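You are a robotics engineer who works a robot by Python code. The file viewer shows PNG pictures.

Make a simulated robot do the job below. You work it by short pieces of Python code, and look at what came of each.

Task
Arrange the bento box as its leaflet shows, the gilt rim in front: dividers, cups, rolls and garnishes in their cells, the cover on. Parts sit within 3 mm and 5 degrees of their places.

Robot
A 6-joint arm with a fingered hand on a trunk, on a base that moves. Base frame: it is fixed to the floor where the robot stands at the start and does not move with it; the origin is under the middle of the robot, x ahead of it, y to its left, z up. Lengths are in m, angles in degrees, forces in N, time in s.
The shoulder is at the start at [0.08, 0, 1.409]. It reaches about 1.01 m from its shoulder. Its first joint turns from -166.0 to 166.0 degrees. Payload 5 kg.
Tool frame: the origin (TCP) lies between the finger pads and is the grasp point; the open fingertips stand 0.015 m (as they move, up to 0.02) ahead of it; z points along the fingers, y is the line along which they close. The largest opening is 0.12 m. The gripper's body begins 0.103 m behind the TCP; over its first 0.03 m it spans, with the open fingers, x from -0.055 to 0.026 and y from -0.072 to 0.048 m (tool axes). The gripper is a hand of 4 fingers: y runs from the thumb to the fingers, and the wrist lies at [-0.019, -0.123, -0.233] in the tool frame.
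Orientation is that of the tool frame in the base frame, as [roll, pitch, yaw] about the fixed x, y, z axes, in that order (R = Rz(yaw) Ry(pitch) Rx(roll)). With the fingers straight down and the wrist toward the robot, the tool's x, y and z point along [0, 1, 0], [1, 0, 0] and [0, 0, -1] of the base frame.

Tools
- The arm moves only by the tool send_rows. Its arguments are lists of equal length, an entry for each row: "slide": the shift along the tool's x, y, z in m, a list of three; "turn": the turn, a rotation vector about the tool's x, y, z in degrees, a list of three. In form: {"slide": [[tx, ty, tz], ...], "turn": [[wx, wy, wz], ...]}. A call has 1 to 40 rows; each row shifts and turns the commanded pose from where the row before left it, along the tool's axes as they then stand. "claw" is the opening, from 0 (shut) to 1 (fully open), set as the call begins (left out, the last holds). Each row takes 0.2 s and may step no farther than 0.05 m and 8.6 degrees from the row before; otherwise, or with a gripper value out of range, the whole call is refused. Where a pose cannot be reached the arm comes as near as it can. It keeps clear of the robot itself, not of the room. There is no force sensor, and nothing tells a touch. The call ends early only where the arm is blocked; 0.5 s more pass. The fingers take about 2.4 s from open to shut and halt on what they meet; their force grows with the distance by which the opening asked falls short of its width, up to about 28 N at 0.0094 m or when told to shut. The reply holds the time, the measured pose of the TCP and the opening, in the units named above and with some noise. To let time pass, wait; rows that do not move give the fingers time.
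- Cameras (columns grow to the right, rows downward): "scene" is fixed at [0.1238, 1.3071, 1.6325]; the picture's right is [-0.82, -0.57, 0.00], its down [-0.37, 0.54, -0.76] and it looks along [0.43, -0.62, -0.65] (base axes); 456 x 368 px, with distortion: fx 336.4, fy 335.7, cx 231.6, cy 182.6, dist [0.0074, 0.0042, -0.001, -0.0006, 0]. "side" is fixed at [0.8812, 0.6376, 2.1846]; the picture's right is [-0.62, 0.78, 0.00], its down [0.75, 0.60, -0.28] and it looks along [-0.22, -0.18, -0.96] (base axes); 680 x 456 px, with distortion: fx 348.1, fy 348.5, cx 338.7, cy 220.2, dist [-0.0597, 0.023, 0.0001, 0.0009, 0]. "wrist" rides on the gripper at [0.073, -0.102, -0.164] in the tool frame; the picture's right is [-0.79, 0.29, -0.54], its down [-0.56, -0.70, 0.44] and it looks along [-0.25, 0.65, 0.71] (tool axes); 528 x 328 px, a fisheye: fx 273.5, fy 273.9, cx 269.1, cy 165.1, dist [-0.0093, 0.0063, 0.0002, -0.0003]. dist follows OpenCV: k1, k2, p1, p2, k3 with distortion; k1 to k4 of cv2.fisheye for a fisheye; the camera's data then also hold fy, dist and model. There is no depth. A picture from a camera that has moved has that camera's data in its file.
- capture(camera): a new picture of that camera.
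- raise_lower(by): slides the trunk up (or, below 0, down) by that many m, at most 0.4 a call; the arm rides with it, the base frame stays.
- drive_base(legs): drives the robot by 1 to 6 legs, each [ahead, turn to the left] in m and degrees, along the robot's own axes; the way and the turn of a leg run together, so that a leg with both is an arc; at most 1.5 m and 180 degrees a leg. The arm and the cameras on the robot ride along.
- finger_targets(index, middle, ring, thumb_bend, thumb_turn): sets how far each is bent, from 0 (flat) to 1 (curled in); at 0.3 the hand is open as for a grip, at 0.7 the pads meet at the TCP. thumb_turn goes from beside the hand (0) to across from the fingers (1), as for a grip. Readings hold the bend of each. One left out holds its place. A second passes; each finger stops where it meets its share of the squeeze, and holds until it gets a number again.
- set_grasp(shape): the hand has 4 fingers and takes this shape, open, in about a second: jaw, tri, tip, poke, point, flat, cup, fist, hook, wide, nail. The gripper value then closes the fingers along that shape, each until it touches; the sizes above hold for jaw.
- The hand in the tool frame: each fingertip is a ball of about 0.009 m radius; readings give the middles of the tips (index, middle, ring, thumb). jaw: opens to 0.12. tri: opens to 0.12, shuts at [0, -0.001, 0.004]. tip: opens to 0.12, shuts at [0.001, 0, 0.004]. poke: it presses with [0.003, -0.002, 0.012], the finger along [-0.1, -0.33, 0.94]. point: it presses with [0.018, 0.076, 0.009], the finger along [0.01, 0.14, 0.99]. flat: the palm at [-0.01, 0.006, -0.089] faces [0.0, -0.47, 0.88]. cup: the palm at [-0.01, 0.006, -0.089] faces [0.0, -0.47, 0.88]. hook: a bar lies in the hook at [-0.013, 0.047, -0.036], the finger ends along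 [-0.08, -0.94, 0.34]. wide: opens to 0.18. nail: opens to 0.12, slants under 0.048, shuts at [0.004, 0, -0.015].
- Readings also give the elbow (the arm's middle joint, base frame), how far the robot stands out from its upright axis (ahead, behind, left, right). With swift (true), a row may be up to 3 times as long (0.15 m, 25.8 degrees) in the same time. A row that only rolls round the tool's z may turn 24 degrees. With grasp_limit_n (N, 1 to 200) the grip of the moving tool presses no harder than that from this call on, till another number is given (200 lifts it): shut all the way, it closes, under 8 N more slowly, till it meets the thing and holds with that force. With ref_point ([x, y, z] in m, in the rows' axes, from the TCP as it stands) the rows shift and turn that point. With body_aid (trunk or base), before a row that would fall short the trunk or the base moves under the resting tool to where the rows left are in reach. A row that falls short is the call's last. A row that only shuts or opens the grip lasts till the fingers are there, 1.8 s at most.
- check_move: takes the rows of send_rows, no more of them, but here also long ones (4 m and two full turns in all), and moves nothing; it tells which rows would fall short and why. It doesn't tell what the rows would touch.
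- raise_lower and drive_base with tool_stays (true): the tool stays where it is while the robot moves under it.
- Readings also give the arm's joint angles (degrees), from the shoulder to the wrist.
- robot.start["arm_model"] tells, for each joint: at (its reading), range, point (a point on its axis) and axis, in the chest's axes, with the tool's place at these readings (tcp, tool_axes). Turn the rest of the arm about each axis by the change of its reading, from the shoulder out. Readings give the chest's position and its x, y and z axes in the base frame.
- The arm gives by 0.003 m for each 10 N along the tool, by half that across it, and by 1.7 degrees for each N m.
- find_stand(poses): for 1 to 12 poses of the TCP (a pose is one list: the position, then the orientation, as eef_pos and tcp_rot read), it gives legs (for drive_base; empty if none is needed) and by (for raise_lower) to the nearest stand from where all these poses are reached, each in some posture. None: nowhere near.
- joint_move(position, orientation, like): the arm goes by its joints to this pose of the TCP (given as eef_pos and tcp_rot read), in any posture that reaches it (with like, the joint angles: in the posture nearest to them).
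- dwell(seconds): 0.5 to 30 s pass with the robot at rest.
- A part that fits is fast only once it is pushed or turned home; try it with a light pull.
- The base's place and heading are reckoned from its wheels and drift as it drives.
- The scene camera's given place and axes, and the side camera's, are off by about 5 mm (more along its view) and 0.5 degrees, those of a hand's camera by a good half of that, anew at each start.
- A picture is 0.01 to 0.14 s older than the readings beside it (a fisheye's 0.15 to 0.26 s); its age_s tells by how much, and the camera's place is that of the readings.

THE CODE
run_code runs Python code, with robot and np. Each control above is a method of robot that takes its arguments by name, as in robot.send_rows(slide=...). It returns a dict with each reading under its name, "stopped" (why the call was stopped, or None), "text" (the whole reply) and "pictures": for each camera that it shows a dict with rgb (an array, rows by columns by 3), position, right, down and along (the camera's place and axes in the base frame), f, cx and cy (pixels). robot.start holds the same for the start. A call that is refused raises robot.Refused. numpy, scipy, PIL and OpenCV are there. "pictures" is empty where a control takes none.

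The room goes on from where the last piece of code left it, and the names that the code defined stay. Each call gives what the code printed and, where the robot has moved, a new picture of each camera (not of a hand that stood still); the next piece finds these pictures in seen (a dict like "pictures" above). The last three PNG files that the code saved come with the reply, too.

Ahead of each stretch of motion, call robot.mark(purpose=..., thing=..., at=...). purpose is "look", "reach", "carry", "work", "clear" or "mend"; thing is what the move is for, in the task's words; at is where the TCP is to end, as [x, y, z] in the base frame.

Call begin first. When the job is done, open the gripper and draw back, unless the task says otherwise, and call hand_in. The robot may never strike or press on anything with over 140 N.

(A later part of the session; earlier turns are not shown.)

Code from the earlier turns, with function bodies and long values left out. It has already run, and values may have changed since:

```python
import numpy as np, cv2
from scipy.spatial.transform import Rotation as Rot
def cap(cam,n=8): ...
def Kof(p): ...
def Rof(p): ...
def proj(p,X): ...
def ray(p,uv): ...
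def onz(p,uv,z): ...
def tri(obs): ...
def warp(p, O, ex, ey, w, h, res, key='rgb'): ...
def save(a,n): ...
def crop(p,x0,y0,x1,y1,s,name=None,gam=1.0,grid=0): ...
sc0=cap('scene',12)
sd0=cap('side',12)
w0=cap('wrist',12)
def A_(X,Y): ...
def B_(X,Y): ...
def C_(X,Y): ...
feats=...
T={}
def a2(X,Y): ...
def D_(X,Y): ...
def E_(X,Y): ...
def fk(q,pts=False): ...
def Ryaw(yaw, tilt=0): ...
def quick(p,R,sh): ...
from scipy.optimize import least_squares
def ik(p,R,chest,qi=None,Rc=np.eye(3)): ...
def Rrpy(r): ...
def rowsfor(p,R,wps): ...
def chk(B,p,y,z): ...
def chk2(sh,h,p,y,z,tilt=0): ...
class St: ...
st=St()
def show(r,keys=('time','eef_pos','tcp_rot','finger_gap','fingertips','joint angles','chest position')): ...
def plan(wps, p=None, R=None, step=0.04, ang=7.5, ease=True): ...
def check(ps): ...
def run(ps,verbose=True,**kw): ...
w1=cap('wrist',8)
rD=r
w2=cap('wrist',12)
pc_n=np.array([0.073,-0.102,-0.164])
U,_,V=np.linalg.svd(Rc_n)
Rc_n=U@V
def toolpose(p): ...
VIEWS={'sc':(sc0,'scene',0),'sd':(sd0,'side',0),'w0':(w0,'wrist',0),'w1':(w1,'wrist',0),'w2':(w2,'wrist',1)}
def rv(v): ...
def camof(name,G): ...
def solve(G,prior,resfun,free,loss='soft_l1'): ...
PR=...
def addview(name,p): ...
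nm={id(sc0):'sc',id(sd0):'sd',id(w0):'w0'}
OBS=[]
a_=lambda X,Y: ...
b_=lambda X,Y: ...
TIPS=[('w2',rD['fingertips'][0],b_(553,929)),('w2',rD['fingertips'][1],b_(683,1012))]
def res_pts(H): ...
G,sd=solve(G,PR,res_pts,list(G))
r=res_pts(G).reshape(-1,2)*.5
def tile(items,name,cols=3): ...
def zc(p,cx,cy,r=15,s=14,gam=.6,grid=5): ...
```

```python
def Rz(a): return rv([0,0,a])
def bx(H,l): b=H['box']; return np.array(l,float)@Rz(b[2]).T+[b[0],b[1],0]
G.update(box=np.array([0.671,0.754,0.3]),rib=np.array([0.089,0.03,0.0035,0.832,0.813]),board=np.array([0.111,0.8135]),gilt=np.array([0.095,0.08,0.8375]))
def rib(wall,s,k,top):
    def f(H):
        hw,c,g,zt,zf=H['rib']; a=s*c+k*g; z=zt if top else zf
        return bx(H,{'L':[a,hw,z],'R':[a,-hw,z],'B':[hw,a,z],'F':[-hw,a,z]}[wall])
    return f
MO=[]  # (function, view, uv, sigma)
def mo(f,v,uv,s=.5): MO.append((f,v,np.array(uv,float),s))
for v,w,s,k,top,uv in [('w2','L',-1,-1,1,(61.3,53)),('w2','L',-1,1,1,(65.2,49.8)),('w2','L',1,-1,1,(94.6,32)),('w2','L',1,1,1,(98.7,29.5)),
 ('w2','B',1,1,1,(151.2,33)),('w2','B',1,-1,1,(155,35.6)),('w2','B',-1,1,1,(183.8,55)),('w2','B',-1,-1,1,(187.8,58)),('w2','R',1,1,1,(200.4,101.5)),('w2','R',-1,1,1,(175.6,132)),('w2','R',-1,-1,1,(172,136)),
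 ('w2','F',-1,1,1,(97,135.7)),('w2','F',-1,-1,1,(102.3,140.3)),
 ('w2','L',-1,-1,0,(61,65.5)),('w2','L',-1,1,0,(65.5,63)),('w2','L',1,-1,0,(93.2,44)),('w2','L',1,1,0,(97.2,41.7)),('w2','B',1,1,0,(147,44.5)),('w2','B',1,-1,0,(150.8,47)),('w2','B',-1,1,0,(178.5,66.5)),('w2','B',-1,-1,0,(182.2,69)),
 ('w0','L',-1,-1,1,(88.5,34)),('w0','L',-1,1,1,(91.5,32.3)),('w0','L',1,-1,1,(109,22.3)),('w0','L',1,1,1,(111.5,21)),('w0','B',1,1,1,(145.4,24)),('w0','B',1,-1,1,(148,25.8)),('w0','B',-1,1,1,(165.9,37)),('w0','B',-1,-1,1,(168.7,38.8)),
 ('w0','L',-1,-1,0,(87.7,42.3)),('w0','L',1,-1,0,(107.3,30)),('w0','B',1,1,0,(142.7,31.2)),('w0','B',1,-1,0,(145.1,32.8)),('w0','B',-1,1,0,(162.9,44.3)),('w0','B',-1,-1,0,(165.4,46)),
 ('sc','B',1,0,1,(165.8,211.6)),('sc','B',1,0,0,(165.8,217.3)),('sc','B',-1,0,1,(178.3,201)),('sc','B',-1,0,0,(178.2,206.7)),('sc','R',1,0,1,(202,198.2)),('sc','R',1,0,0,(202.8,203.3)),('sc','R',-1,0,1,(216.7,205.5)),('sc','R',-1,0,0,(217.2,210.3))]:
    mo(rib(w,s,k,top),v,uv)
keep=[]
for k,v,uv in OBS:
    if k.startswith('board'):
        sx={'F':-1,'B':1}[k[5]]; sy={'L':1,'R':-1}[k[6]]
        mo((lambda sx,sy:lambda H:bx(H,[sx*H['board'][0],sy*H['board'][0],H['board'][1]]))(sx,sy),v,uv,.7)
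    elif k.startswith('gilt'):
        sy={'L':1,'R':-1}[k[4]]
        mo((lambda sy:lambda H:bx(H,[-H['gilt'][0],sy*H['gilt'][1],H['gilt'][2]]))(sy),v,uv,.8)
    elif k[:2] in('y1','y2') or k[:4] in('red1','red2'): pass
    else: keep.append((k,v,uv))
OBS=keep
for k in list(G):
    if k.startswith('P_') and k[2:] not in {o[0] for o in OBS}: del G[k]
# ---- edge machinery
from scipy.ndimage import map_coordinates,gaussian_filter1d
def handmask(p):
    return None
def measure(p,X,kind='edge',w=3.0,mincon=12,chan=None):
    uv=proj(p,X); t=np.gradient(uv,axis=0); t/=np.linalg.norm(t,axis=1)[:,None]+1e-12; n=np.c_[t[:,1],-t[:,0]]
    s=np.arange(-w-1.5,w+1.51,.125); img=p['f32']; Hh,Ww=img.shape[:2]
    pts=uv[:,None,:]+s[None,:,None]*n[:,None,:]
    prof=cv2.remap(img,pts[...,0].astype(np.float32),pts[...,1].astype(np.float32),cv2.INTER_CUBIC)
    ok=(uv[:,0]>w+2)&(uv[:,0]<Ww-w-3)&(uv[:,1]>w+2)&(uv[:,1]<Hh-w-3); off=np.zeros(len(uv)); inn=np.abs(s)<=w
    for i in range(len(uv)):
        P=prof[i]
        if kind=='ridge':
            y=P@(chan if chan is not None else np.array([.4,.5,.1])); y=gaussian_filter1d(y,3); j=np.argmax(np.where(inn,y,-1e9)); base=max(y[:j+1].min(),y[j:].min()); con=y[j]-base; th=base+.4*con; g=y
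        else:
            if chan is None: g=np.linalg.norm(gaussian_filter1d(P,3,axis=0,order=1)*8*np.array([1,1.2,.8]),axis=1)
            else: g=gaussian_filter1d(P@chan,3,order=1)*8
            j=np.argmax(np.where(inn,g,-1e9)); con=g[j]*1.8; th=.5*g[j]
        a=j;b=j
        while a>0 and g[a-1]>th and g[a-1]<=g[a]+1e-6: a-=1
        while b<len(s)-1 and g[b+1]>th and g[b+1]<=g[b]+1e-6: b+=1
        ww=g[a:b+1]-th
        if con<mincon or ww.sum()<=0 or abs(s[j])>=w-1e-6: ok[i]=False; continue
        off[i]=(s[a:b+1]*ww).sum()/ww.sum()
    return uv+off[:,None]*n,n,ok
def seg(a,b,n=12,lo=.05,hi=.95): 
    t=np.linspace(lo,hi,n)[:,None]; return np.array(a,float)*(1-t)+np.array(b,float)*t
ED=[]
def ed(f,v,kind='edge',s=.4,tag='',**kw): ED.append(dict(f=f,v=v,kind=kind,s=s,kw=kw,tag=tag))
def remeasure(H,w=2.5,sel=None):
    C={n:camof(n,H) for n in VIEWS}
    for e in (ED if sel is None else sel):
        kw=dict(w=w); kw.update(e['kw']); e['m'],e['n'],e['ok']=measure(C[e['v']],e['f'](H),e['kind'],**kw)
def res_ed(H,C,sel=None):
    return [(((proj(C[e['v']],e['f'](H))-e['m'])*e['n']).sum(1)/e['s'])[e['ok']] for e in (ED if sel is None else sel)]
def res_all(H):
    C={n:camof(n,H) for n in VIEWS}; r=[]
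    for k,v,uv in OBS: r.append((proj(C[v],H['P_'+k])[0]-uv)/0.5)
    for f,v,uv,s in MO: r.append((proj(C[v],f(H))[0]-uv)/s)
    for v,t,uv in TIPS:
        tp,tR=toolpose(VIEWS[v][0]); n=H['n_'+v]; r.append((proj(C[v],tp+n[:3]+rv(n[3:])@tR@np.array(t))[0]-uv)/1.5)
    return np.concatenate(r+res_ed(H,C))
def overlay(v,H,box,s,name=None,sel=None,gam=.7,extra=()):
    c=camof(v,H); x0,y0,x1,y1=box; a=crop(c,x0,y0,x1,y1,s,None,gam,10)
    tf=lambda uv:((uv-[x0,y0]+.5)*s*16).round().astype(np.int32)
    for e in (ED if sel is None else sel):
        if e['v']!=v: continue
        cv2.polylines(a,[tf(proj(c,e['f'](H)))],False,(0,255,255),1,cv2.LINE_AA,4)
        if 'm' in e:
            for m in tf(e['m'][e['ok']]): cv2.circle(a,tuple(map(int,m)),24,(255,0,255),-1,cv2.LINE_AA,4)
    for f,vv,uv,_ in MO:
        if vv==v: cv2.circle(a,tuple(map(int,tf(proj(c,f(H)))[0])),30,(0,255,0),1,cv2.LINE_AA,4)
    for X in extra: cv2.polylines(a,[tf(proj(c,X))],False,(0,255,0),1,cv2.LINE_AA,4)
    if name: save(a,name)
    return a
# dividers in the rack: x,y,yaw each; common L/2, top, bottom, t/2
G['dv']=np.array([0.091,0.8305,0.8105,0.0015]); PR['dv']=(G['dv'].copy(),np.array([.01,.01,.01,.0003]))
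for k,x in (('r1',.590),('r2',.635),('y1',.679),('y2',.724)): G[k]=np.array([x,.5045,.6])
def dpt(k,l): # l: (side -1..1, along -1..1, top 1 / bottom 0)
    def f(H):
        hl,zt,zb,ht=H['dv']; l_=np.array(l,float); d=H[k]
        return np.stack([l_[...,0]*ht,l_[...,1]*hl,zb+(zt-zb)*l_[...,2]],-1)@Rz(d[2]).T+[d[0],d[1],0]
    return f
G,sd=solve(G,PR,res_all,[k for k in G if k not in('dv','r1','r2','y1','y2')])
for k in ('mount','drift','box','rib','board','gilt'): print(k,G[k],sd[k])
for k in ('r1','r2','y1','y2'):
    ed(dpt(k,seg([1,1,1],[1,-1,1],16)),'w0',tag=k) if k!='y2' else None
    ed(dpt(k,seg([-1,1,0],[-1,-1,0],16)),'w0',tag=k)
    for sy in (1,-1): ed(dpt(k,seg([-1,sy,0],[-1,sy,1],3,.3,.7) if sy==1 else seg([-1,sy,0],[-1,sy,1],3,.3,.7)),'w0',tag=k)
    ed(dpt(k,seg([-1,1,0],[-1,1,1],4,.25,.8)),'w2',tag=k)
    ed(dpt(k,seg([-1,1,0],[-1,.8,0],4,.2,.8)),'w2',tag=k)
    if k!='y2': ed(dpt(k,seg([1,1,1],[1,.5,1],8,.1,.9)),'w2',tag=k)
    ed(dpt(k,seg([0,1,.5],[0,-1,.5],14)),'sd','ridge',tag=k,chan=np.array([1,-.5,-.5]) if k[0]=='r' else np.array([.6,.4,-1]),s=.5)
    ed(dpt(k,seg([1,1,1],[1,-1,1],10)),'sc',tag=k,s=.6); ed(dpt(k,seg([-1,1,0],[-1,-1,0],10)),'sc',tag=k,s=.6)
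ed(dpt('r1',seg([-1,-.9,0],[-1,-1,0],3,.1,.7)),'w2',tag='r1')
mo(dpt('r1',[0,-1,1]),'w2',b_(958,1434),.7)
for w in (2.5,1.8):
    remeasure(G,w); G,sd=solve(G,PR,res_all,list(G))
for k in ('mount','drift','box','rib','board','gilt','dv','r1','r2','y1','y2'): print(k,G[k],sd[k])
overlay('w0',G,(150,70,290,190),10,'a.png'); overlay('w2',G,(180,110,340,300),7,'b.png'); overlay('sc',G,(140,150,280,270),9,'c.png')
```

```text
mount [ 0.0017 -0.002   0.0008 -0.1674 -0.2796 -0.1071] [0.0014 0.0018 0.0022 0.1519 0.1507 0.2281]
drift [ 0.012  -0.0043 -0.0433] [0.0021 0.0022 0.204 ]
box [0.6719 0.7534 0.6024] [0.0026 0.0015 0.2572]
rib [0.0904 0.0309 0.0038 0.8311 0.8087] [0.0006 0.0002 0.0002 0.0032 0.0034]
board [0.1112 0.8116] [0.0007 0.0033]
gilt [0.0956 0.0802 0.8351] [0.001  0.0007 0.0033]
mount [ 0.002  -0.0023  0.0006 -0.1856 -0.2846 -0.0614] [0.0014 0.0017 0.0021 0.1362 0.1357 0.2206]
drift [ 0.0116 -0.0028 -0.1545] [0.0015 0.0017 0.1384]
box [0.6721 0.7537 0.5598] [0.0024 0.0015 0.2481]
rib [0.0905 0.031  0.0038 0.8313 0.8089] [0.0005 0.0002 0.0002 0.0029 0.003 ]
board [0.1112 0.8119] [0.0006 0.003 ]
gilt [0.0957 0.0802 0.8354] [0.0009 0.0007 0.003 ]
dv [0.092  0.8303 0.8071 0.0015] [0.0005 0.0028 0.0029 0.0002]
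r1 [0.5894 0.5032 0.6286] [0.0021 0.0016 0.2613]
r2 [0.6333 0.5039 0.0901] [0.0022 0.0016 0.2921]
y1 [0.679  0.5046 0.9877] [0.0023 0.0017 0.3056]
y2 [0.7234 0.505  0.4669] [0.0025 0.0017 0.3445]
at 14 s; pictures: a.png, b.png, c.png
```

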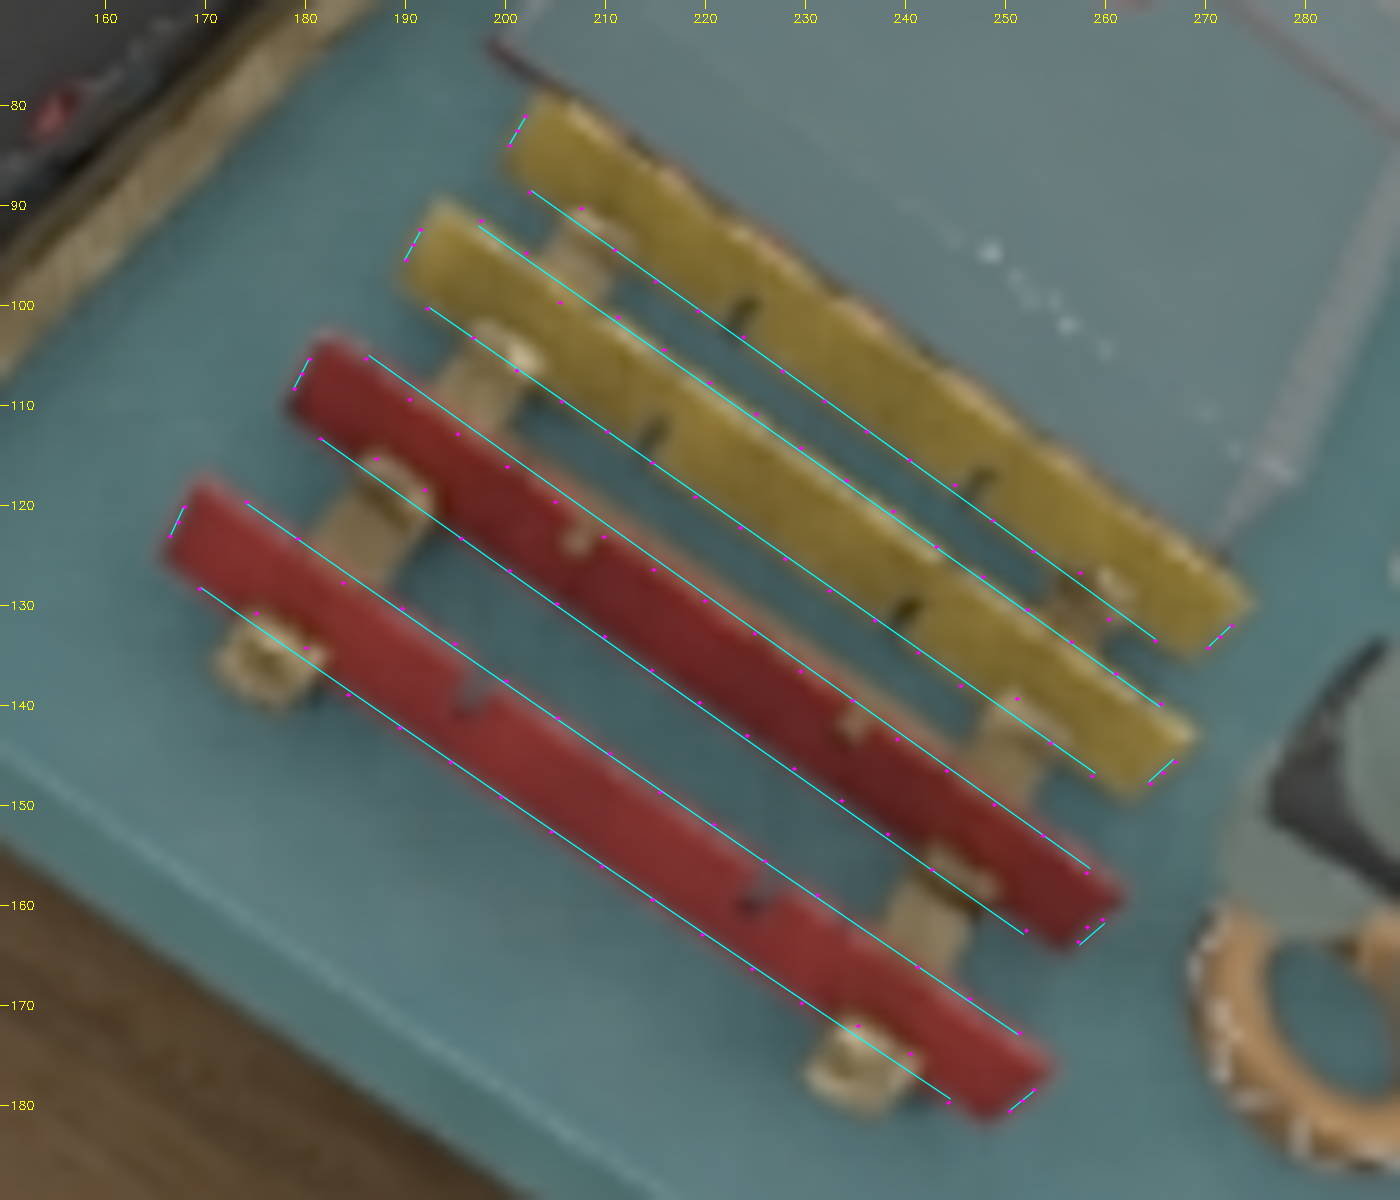

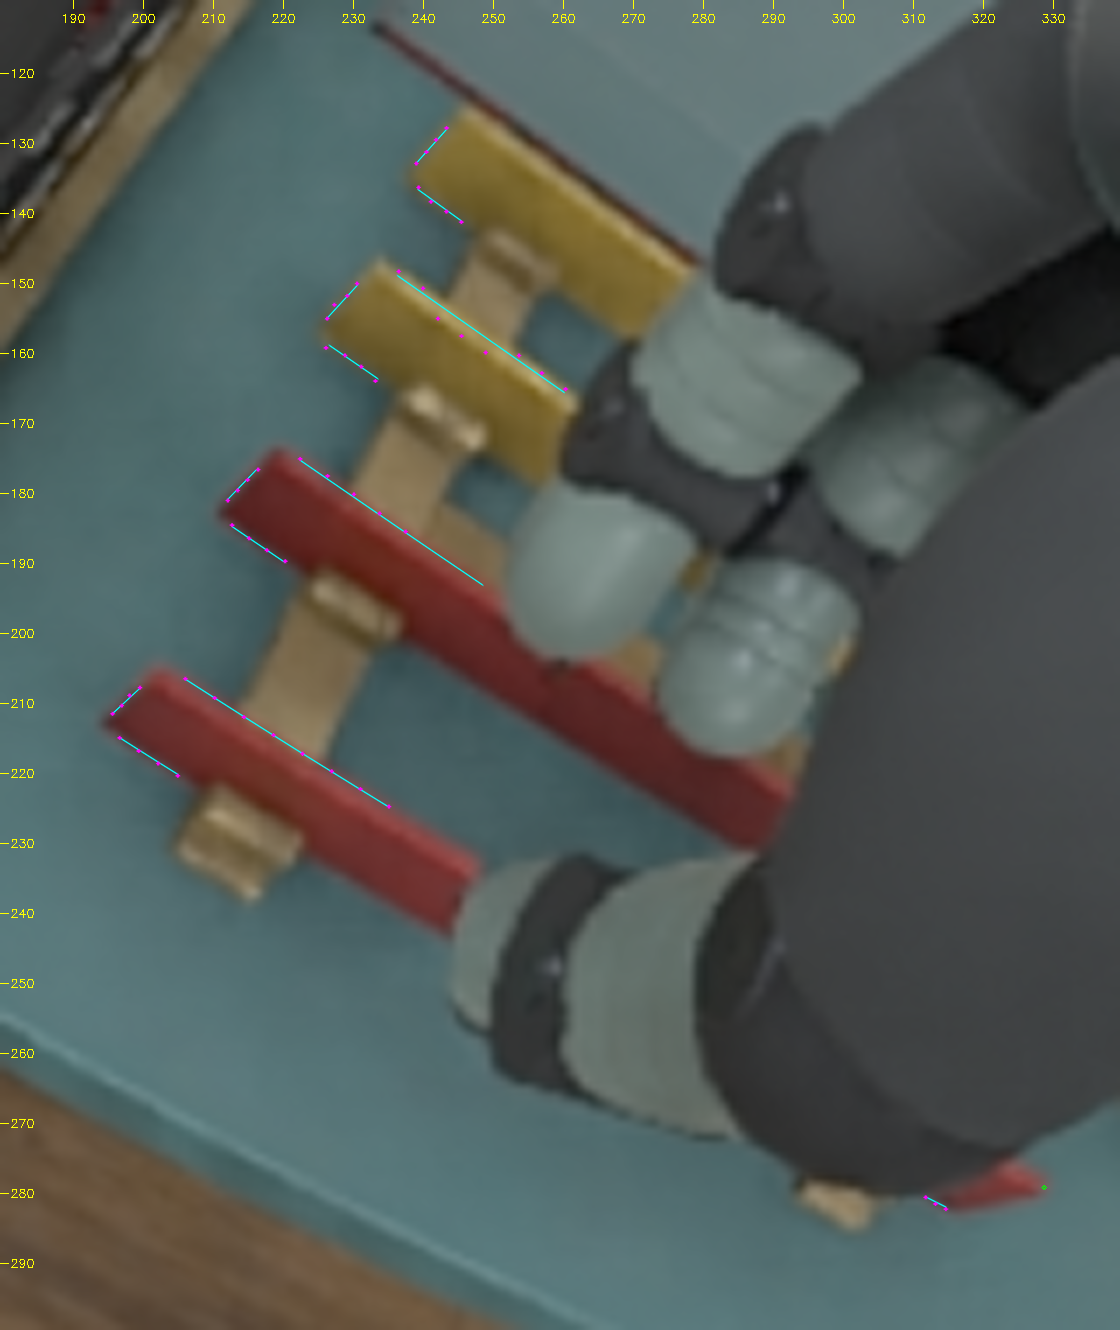

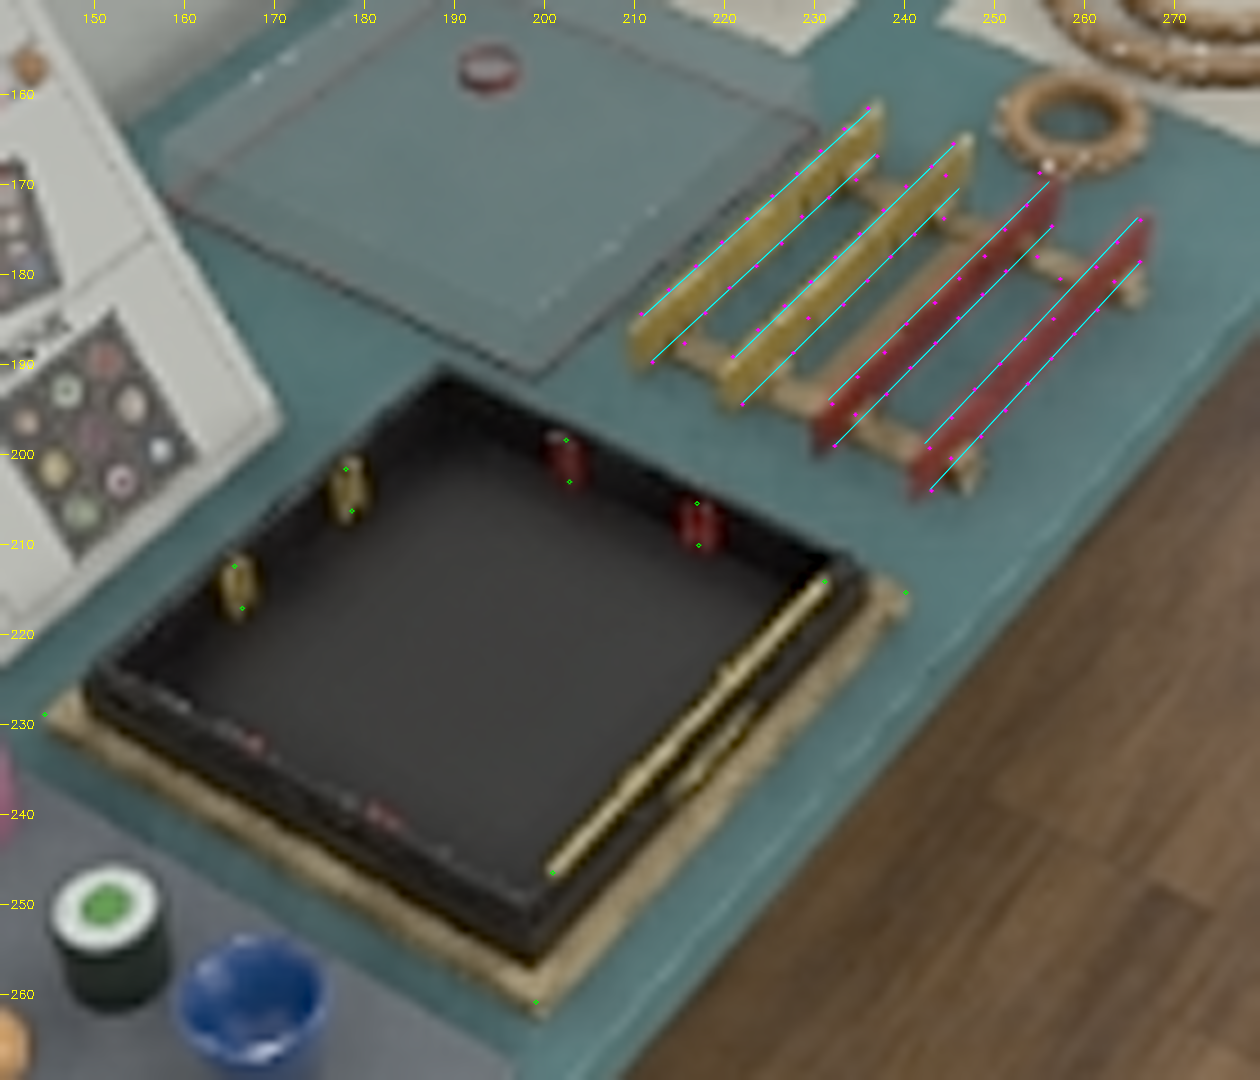

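```python
st.p=(np.array(rD['eef_pos'])+toolpose(w2)[0])/2; st.R=toolpose(w2)[1]; print(st.p,Rot.from_matrix(st.R).as_euler('xyz',degrees=True))
NV=[2]
def look(n=8,add=True):
    p=cap('wrist',n); NV[0]+=1; name='w%d'%NV[0]; p['tips']=st.r['fingertips']; p['cmd']=(st.p.copy(),st.R.copy()); p['eef']=st.r['eef_pos']; p['rot']=st.r['tcp_rot']
    if add: addview(name,p)
    tp,tR=toolpose(p); print(name,'cam-derived tool',tp,'minus cmd mm',((tp-st.p)*1000).round(1),'deg',Rot.from_matrix(tR@st.R.T).as_rotvec(degrees=True).round(2))
    return name
robot.mark(purpose='reach',thing='first red divider',at=[0.589,0.503,0.827])
ps=plan([([0.5894,0.5032,0.862],Ryaw(90.6))],step=0.03); print(len(ps),check(ps))
if check(ps).startswith('every'):
    run(ps); v=look(10); crop(VIEWS[v][0],100,100,400,328,5,'a.png',.7,10)
```

```text
[0.5628 0.5584 0.917 ] [179.9103   0.1295  90.4821]
4 every row is in reach
stopped: None {'time': 15.5, 'eef_pos': [0.5903, 0.5029, 0.8618], 'tcp_rot': [179.9, 0.2, 90.5], 'finger_gap': 0.0254, 'fingertips': [[0.0116, 0.0212, 0.0051], [-0.0122, 0.0203, 0.0054], [-0.0327, -0.0084, -0.0644], [-0.0001, -0.0215, 0.0025]], 'joint angles': [-75.3, -29.4, 0.0, 135.8, -22.7, -76.9, 37.7], 'chest position': [0.2696, 0.4232, 1.4081]}
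  cmd [0.5894 0.5032 0.862 ] err mm [ 0.9 -0.3 -0.2] deg [-0.2 -0.1 -0.1]
w3 cam-derived tool [0.5908 0.5044 0.8606] minus cmd mm [ 1.4  1.2 -1.4] deg [-0.05 -0.17  0.03]
at 15 s; pictures: scene, wrist, side, a.png
```

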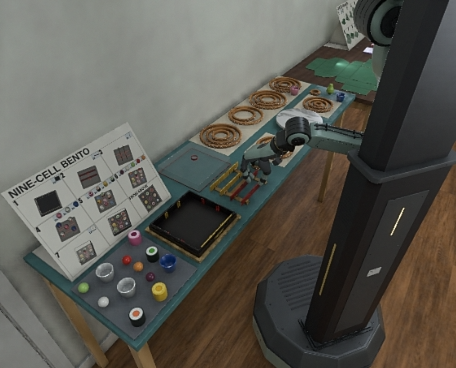

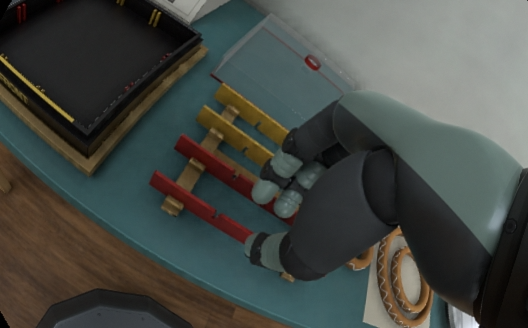

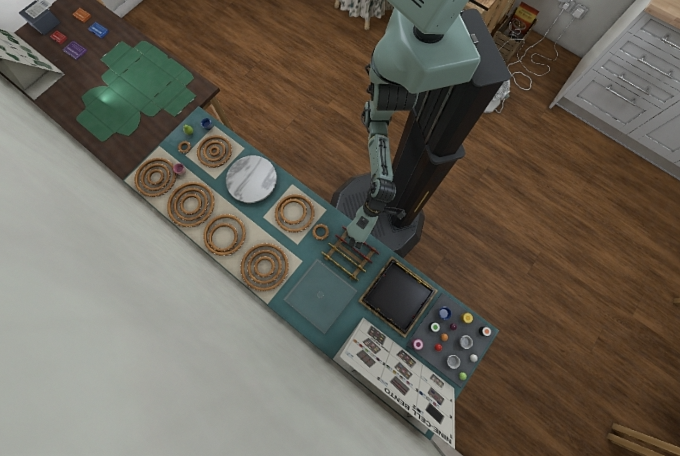

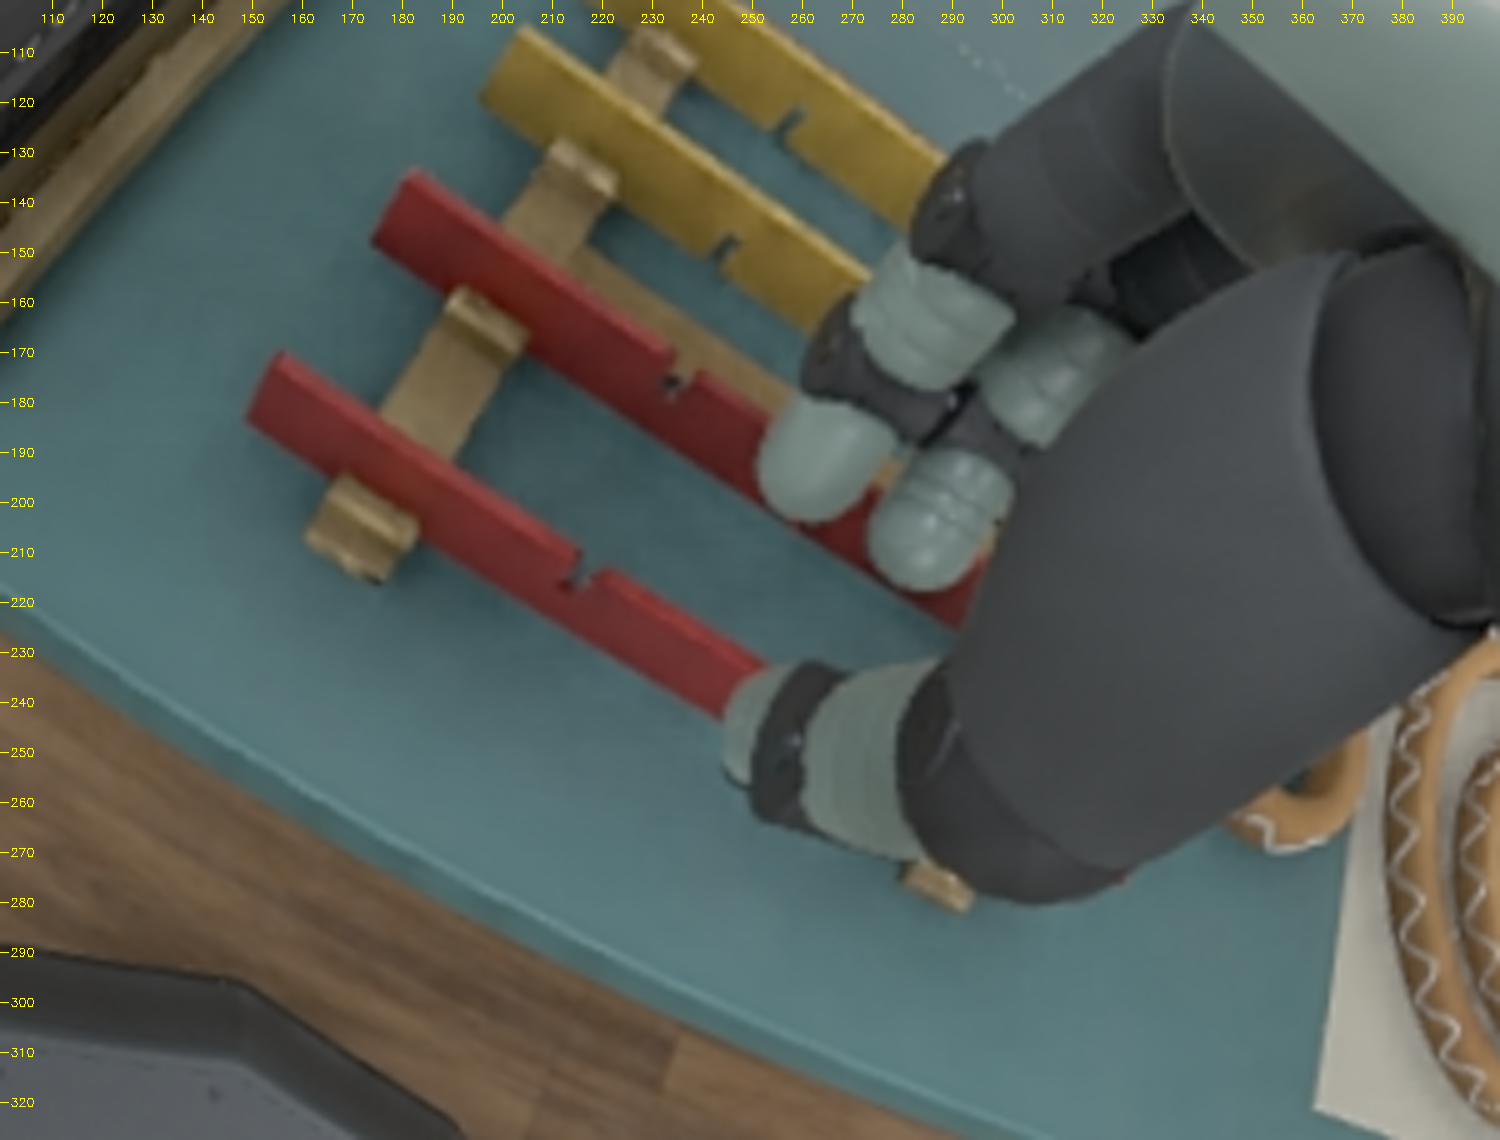

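```python
def hmask(p):
    if 'mask' in p: return p['mask']
    m=np.zeros((328,528),np.uint8)
    cv2.fillPoly(m,[np.int32([(332,92),(350,85),(385,87),(425,110),(480,130),(528,165),(528,328),(445,328),(410,275),(388,235),(345,270),(320,284),(295,284),(275,265),(285,225),(305,185),(300,130)])],1)
    c=dict(position=pc_n,right=Rc_n[:,0],down=Rc_n[:,1],along=Rc_n[:,2],f=p['f'],fy=p['fy'],cx=p['cx'],cy=p['cy'],dist=p['dist'],model='fisheye')
    tips=proj(c,p['tips']); I=lambda u:tuple(map(int,np.round(u)))
    for t,base,rad in ((tips[0],(335,120),20),(tips[1],(345,160),17),(tips[2],(350,170),15),(tips[3],(310,245),24)):
        mid=(t+np.array(base))/2+np.array([-6,-8]) if base[1]<200 else (t+np.array(base))/2+[0,6]
        cv2.circle(m,I(t),15,1,-1); cv2.line(m,I(t+(mid-t)*.2),I(mid),1,int(2*rad*.9)); cv2.line(m,I(mid),base,1,2*rad+6)
    p['mask']=m; return m
_measure0=measure
def measure(p,X,kind='edge',**kw):
    m,n,ok=_measure0(p,X,kind,**kw)
    if 'tips' in p:
        M=hmask(VIEWS[p['name']][0]) if 'name' in p else hmask(p); uv=np.round(m).astype(int); ins=(uv[:,0]>=0)&(uv[:,0]<528)&(uv[:,1]>=0)&(uv[:,1]<328)
        ok&=ins; ok[ins]&=M[uv[ins,1],uv[ins,0]]==0
    return m,n,ok
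w2['tips']=rD['fingertips']
G['gw']=0.0017; G['zt']=0.802
def boxfeat(v,ribs='LB',board=True):
    L=lambda fn:(lambda H:bx(H,fn(H)))
    if VIEWS[v][1]=='wrist':
        for sg in (1,-1): ed(L(lambda H,sg=sg:seg([-H['gilt'][0]+sg*H['gw'],H['gilt'][1],H['gilt'][2]],[-H['gilt'][0]+sg*H['gw'],-H['gilt'][1],H['gilt'][2]],14)),v,tag='gilt',chan=np.array([.4,.5,.1])*sg*-1,s=.4)
    else: ed(L(lambda H:seg([-H['gilt'][0],H['gilt'][1],H['gilt'][2]],[-H['gilt'][0],-H['gilt'][1],H['gilt'][2]],14)),v,'ridge',tag='gilt',s=.5)
    for w in ribs:
        for s in (1,-1):
            for k in (1,-1):
                ed(lambda H,w=w,s=s,k=k:seg(rib(w,s,k,0)(H),rib(w,s,k,1)(H),4,.25,.85),v,'ridge',tag='rib',w=1.6,mincon=5,s=.4)
    if board:
        ed(L(lambda H:seg([-H['board'][0],-H['board'][0],H['board'][1]],[H['board'][0],-H['board'][0],H['board'][1]],14)),v,tag='boardR',s=.5)
        ed(L(lambda H:seg([-H['board'][0],-H['board'][0],H['zt']],[-H['board'][0],H['board'][0],H['zt']],14)),v,tag='boardF',s=.5)
for v in ('w0','w2','w3'): boxfeat(v)
boxfeat('sc',''); 
def rackfeat(v,ks):
    for k in ks:
        ed(dpt(k,seg([-1,1,0],[-1,1,1],5,.2,.8)),v,tag=k)
        ed(dpt(k,seg([-1,1,0],[-1,.82,0],4,.15,.85)),v,tag=k); ed(dpt(k,seg([-1,.6,0],[-1,-.6,0],14)),v,tag=k)
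        ed(dpt(k,seg([1,1,1],[1,.82,1],4,.15,.85)),v,tag=k); ed(dpt(k,seg([1,.62,1],[1,-.6,1],14)),v,tag=k)
rackfeat('w3',('r1','r2','y1','y2'))
# lean of each divider
for k in ('r1','r2','y1','y2'): G['l'+k]=0.; PR['l'+k]=(0.,4.)
def dpt(k,l):
    def f(H):
        hl,zt,zb,ht=H['dv']; l_=np.array(l,float); d=H[k]
        return np.stack([l_[...,0]*ht+np.radians(H['l'+k])*(zt-zb)*(l_[...,2]-.5),l_[...,1]*hl,zb+(zt-zb)*l_[...,2]],-1)@Rz(d[2]).T+[d[0],d[1],0]
    return f
for e in ED:
    if e['tag'] in('r1','r2','y1','y2'):
        cv=dict(zip(e['f'].__code__.co_freevars,[c.cell_contents for c in e['f'].__closure__])); e['f']=dpt(cv['k'],cv['l'])
import time; t0=time.time()
for w in (3,1.8):
    remeasure(G,w); G,sd=solve(G,PR,res_all,list(G))
print(time.time()-t0)
for k in G:
    if not k.startswith('P_'): print(k,np.round(G[k],4),np.round(sd[k],4))
overlay('w3',G,(0,0,320,260),5,'a.png'); overlay('w2',G,(0,0,264,230),6,'b.png')
```

```text
51.12349820137024
mount [ 0.0021 -0.0022  0.0008 -0.2442 -0.277   0.0235] [0.0013 0.0017 0.0021 0.1207 0.1126 0.2112]
scene [ 0.0025 -0.0039 -0.0016  0.1681  0.0061  0.0681] [0.0039 0.0044 0.0042 0.1975 0.23   0.2118]
side [0.0011 0.0015 0.0025 0.054  0.0505 0.1166] [0.0046 0.0045 0.0053 0.1992 0.2174 0.2214]
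drift [ 0.012  -0.0024 -0.0335] [0.0013 0.0014 0.1152]
n_w0 [-0.      0.     -0.0002 -0.0409 -0.0151 -0.0033] [0.0007 0.0007 0.0006 0.0669 0.0688 0.0785]
n_w1 [ 0. -0.  0. -0. -0. -0.] [0.0007 0.0007 0.0007 0.08   0.08   0.08  ]
n_w2 [-0.      0.0005  0.0007 -0.0272  0.0036  0.1118] [0.0005 0.0005 0.0005 0.0662 0.0676 0.0621]
box [0.6715 0.7537 0.631 ] [0.0022 0.0014 0.2225]
rib [0.0897 0.0308 0.0037 0.8328 0.8107] [0.0004 0.0002 0.0001 0.0025 0.0026]
board [0.112  0.8128] [0.0005 0.0026]
gilt [0.0963 0.0798 0.8376] [0.0006 0.0007 0.0026]
dv [0.0917 0.8309 0.8082 0.0014] [0.0004 0.0025 0.0026 0.0002]
r1 [0.5896 0.5039 0.75  ] [0.0019 0.0014 0.2451]
r2 [0.6332 0.5045 0.3216] [0.002  0.0014 0.2596]
y1 [0.6792 0.5053 0.7134] [0.0021 0.0014 0.2695]
y2 [0.7234 0.5058 0.5584] [0.0022 0.0015 0.3016]
n_w3 [ 0.     -0.0004 -0.0005  0.0432 -0.0113 -0.1102] [0.0005 0.0005 0.0005 0.069  0.0704 0.0619]
gw 0.0018 0.0001
zt 0.8043 0.0027
lr1 1.2415 1.2523
lr2 -2.8797 1.3941
ly1 3.5173 1.717
ly2 1.3749 1.9712
at 15 s; pictures: a.png, b.png
```

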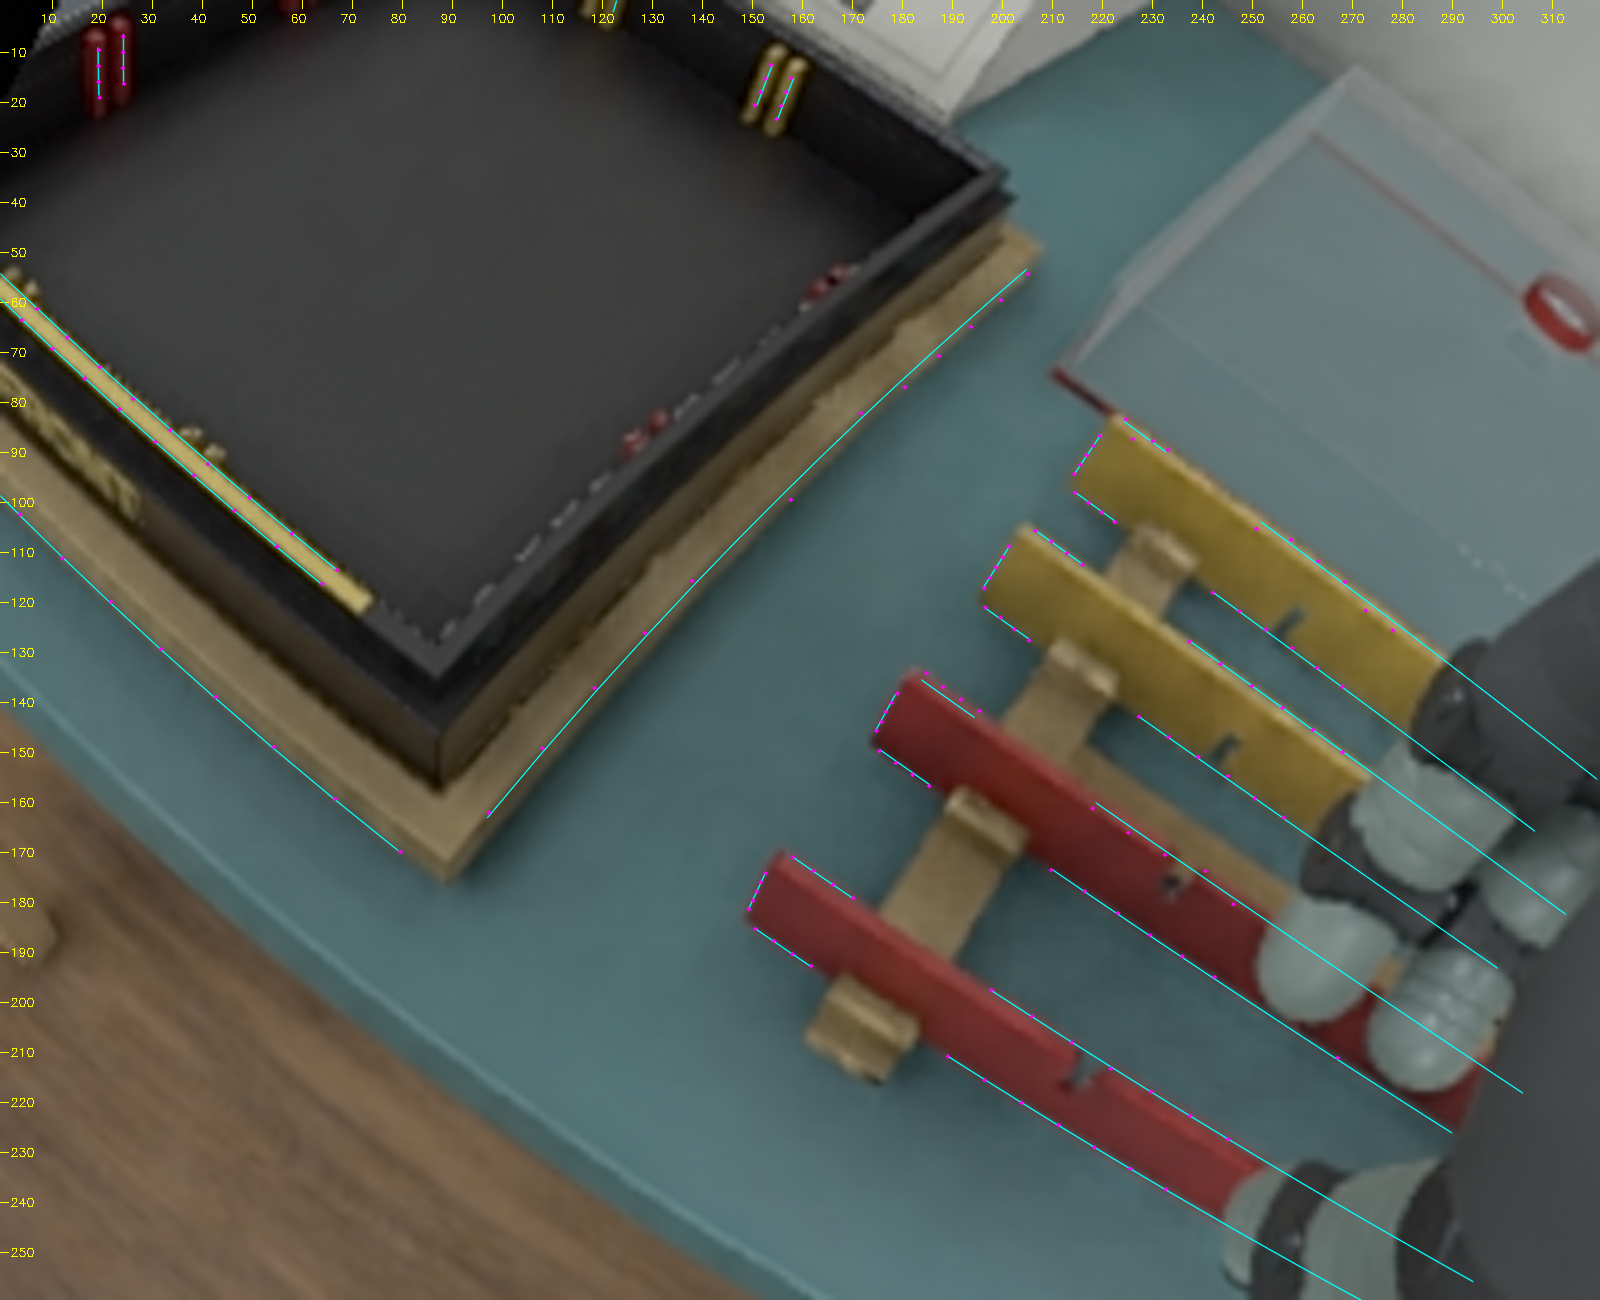

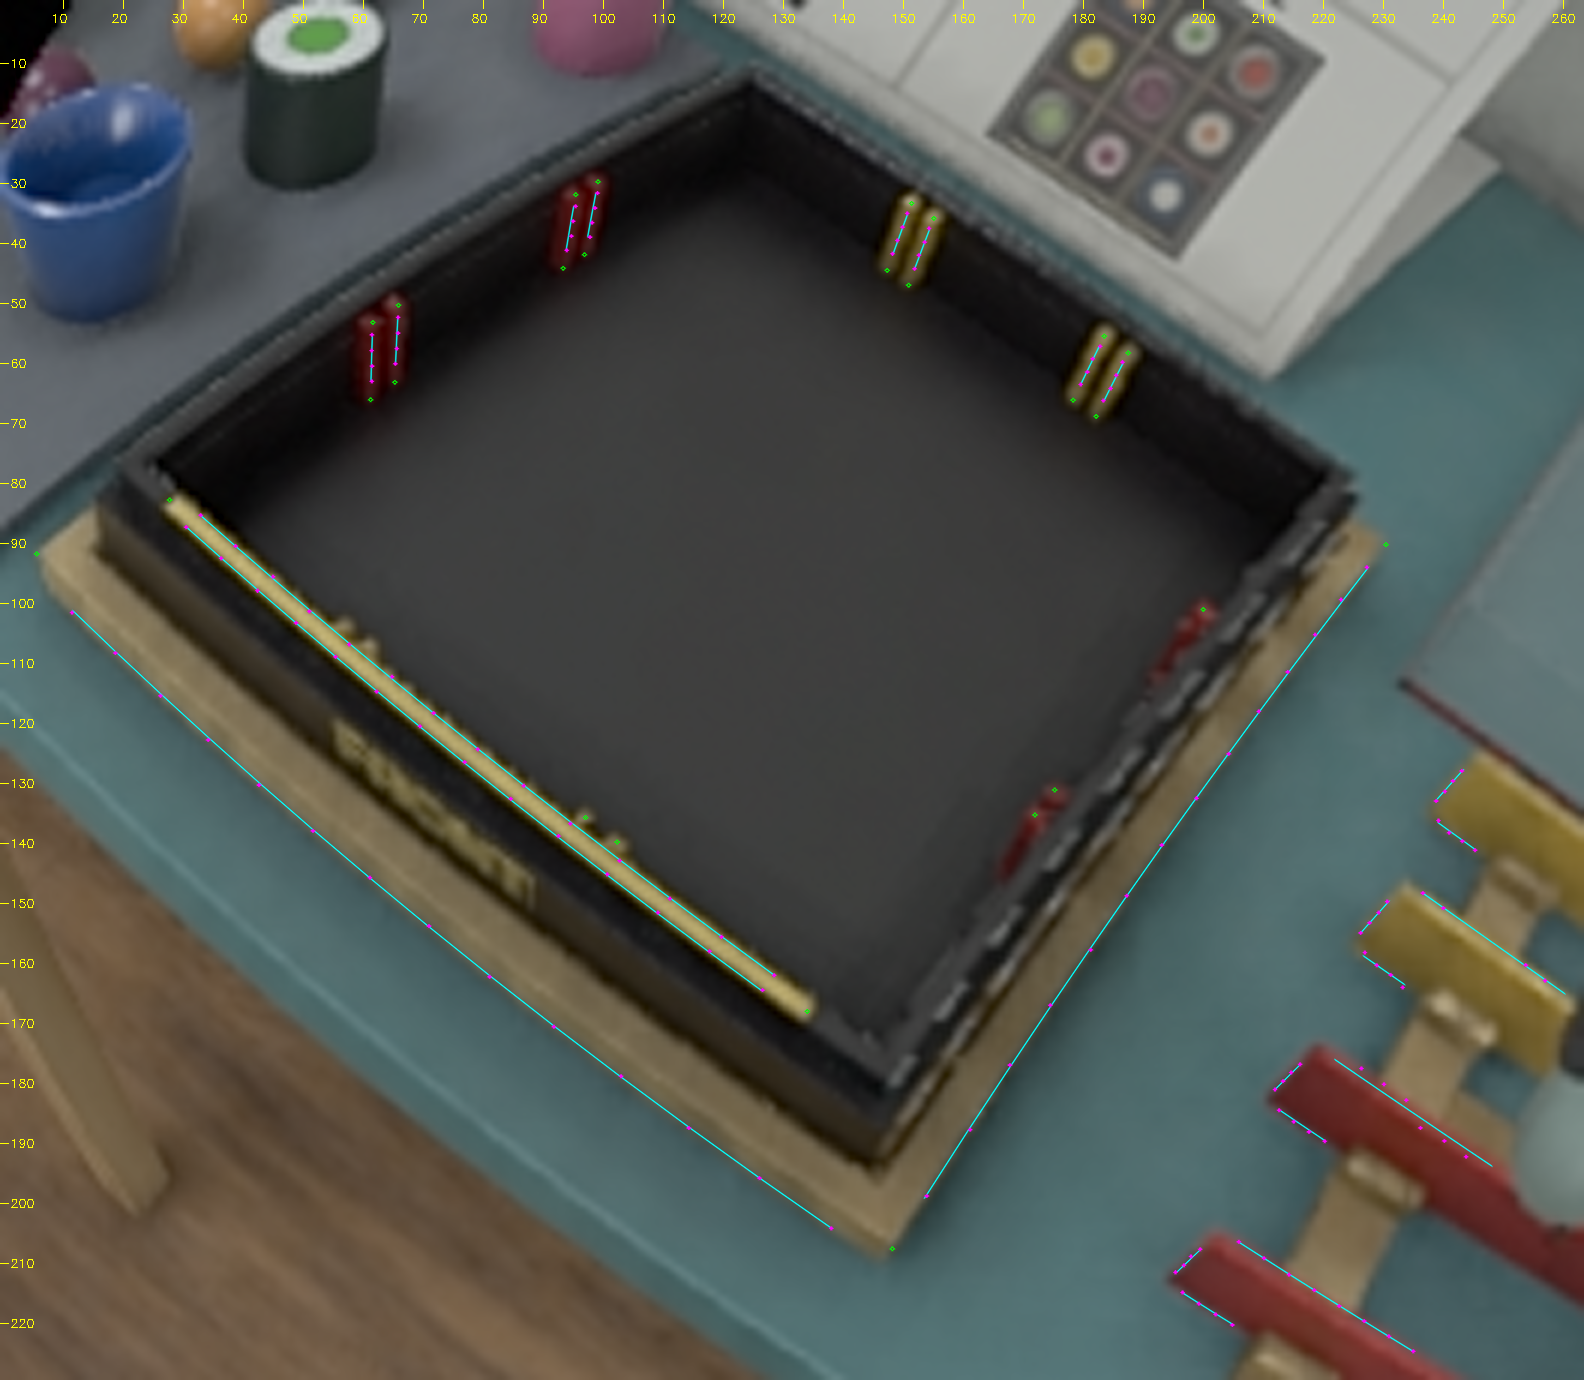

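```python
st.p=np.array([0.5905,0.5037,0.8612])
ps=plan([([0.5898,0.5039,0.8275],Ryaw(90.75))],step=0.02); print(len(ps),check(ps))
run(ps)
r=robot.send_rows(slide=[[0,0,0]],turn=[[0,0,0]],claw=0.0,grasp_limit_n=14); st.r=r; show(r)
v=look(10); crop(VIEWS[v][0],100,100,400,328,5,'a.png',.7,10)
```

```text
3 every row is in reach
stopped: None {'time': 16.5, 'eef_pos': [0.5882, 0.5052, 0.8282], 'tcp_rot': [179.9, 0.2, 90.5], 'finger_gap': 0.0254, 'fingertips': [[0.0116, 0.0212, 0.0051], [-0.0118, 0.0202, 0.0042], [-0.0327, -0.0084, -0.0644], [-0.0001, -0.0215, 0.0025]], 'joint angles': [-75.9, -30.0, 0.0, 130.6, -23.7, -71.7, 40.6], 'chest position': [0.2695, 0.4232, 1.4081]}
  cmd [0.5898 0.5039 0.8275] err mm [-1.6  1.3  0.7] deg [-0.2  -0.1  -0.25]
stopped: None {'time': 18.4, 'eef_pos': [0.5885, 0.5051, 0.828], 'tcp_rot': [179.9, 0.2, 90.5], 'finger_gap': 0.0014, 'fingertips': [[0.0104, 0.0068, 0.0036], [-0.0116, 0.0066, 0.0044], [-0.0324, -0.008, -0.0715], [-0.0004, -0.0103, 0.0033]], 'joint angles': [-75.8, -30.0, 0.0, 130.6, -23.6, -71.7, 40.6], 'chest position': [0.2697, 0.4232, 1.4081]}
w4 cam-derived tool [0.5904 0.5032 0.8275] minus cmd mm [ 0.6 -0.7 -0. ] deg [-0.2  -0.08 -0.2 ]
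at 18 s; pictures: scene, wrist, side, a.png
```

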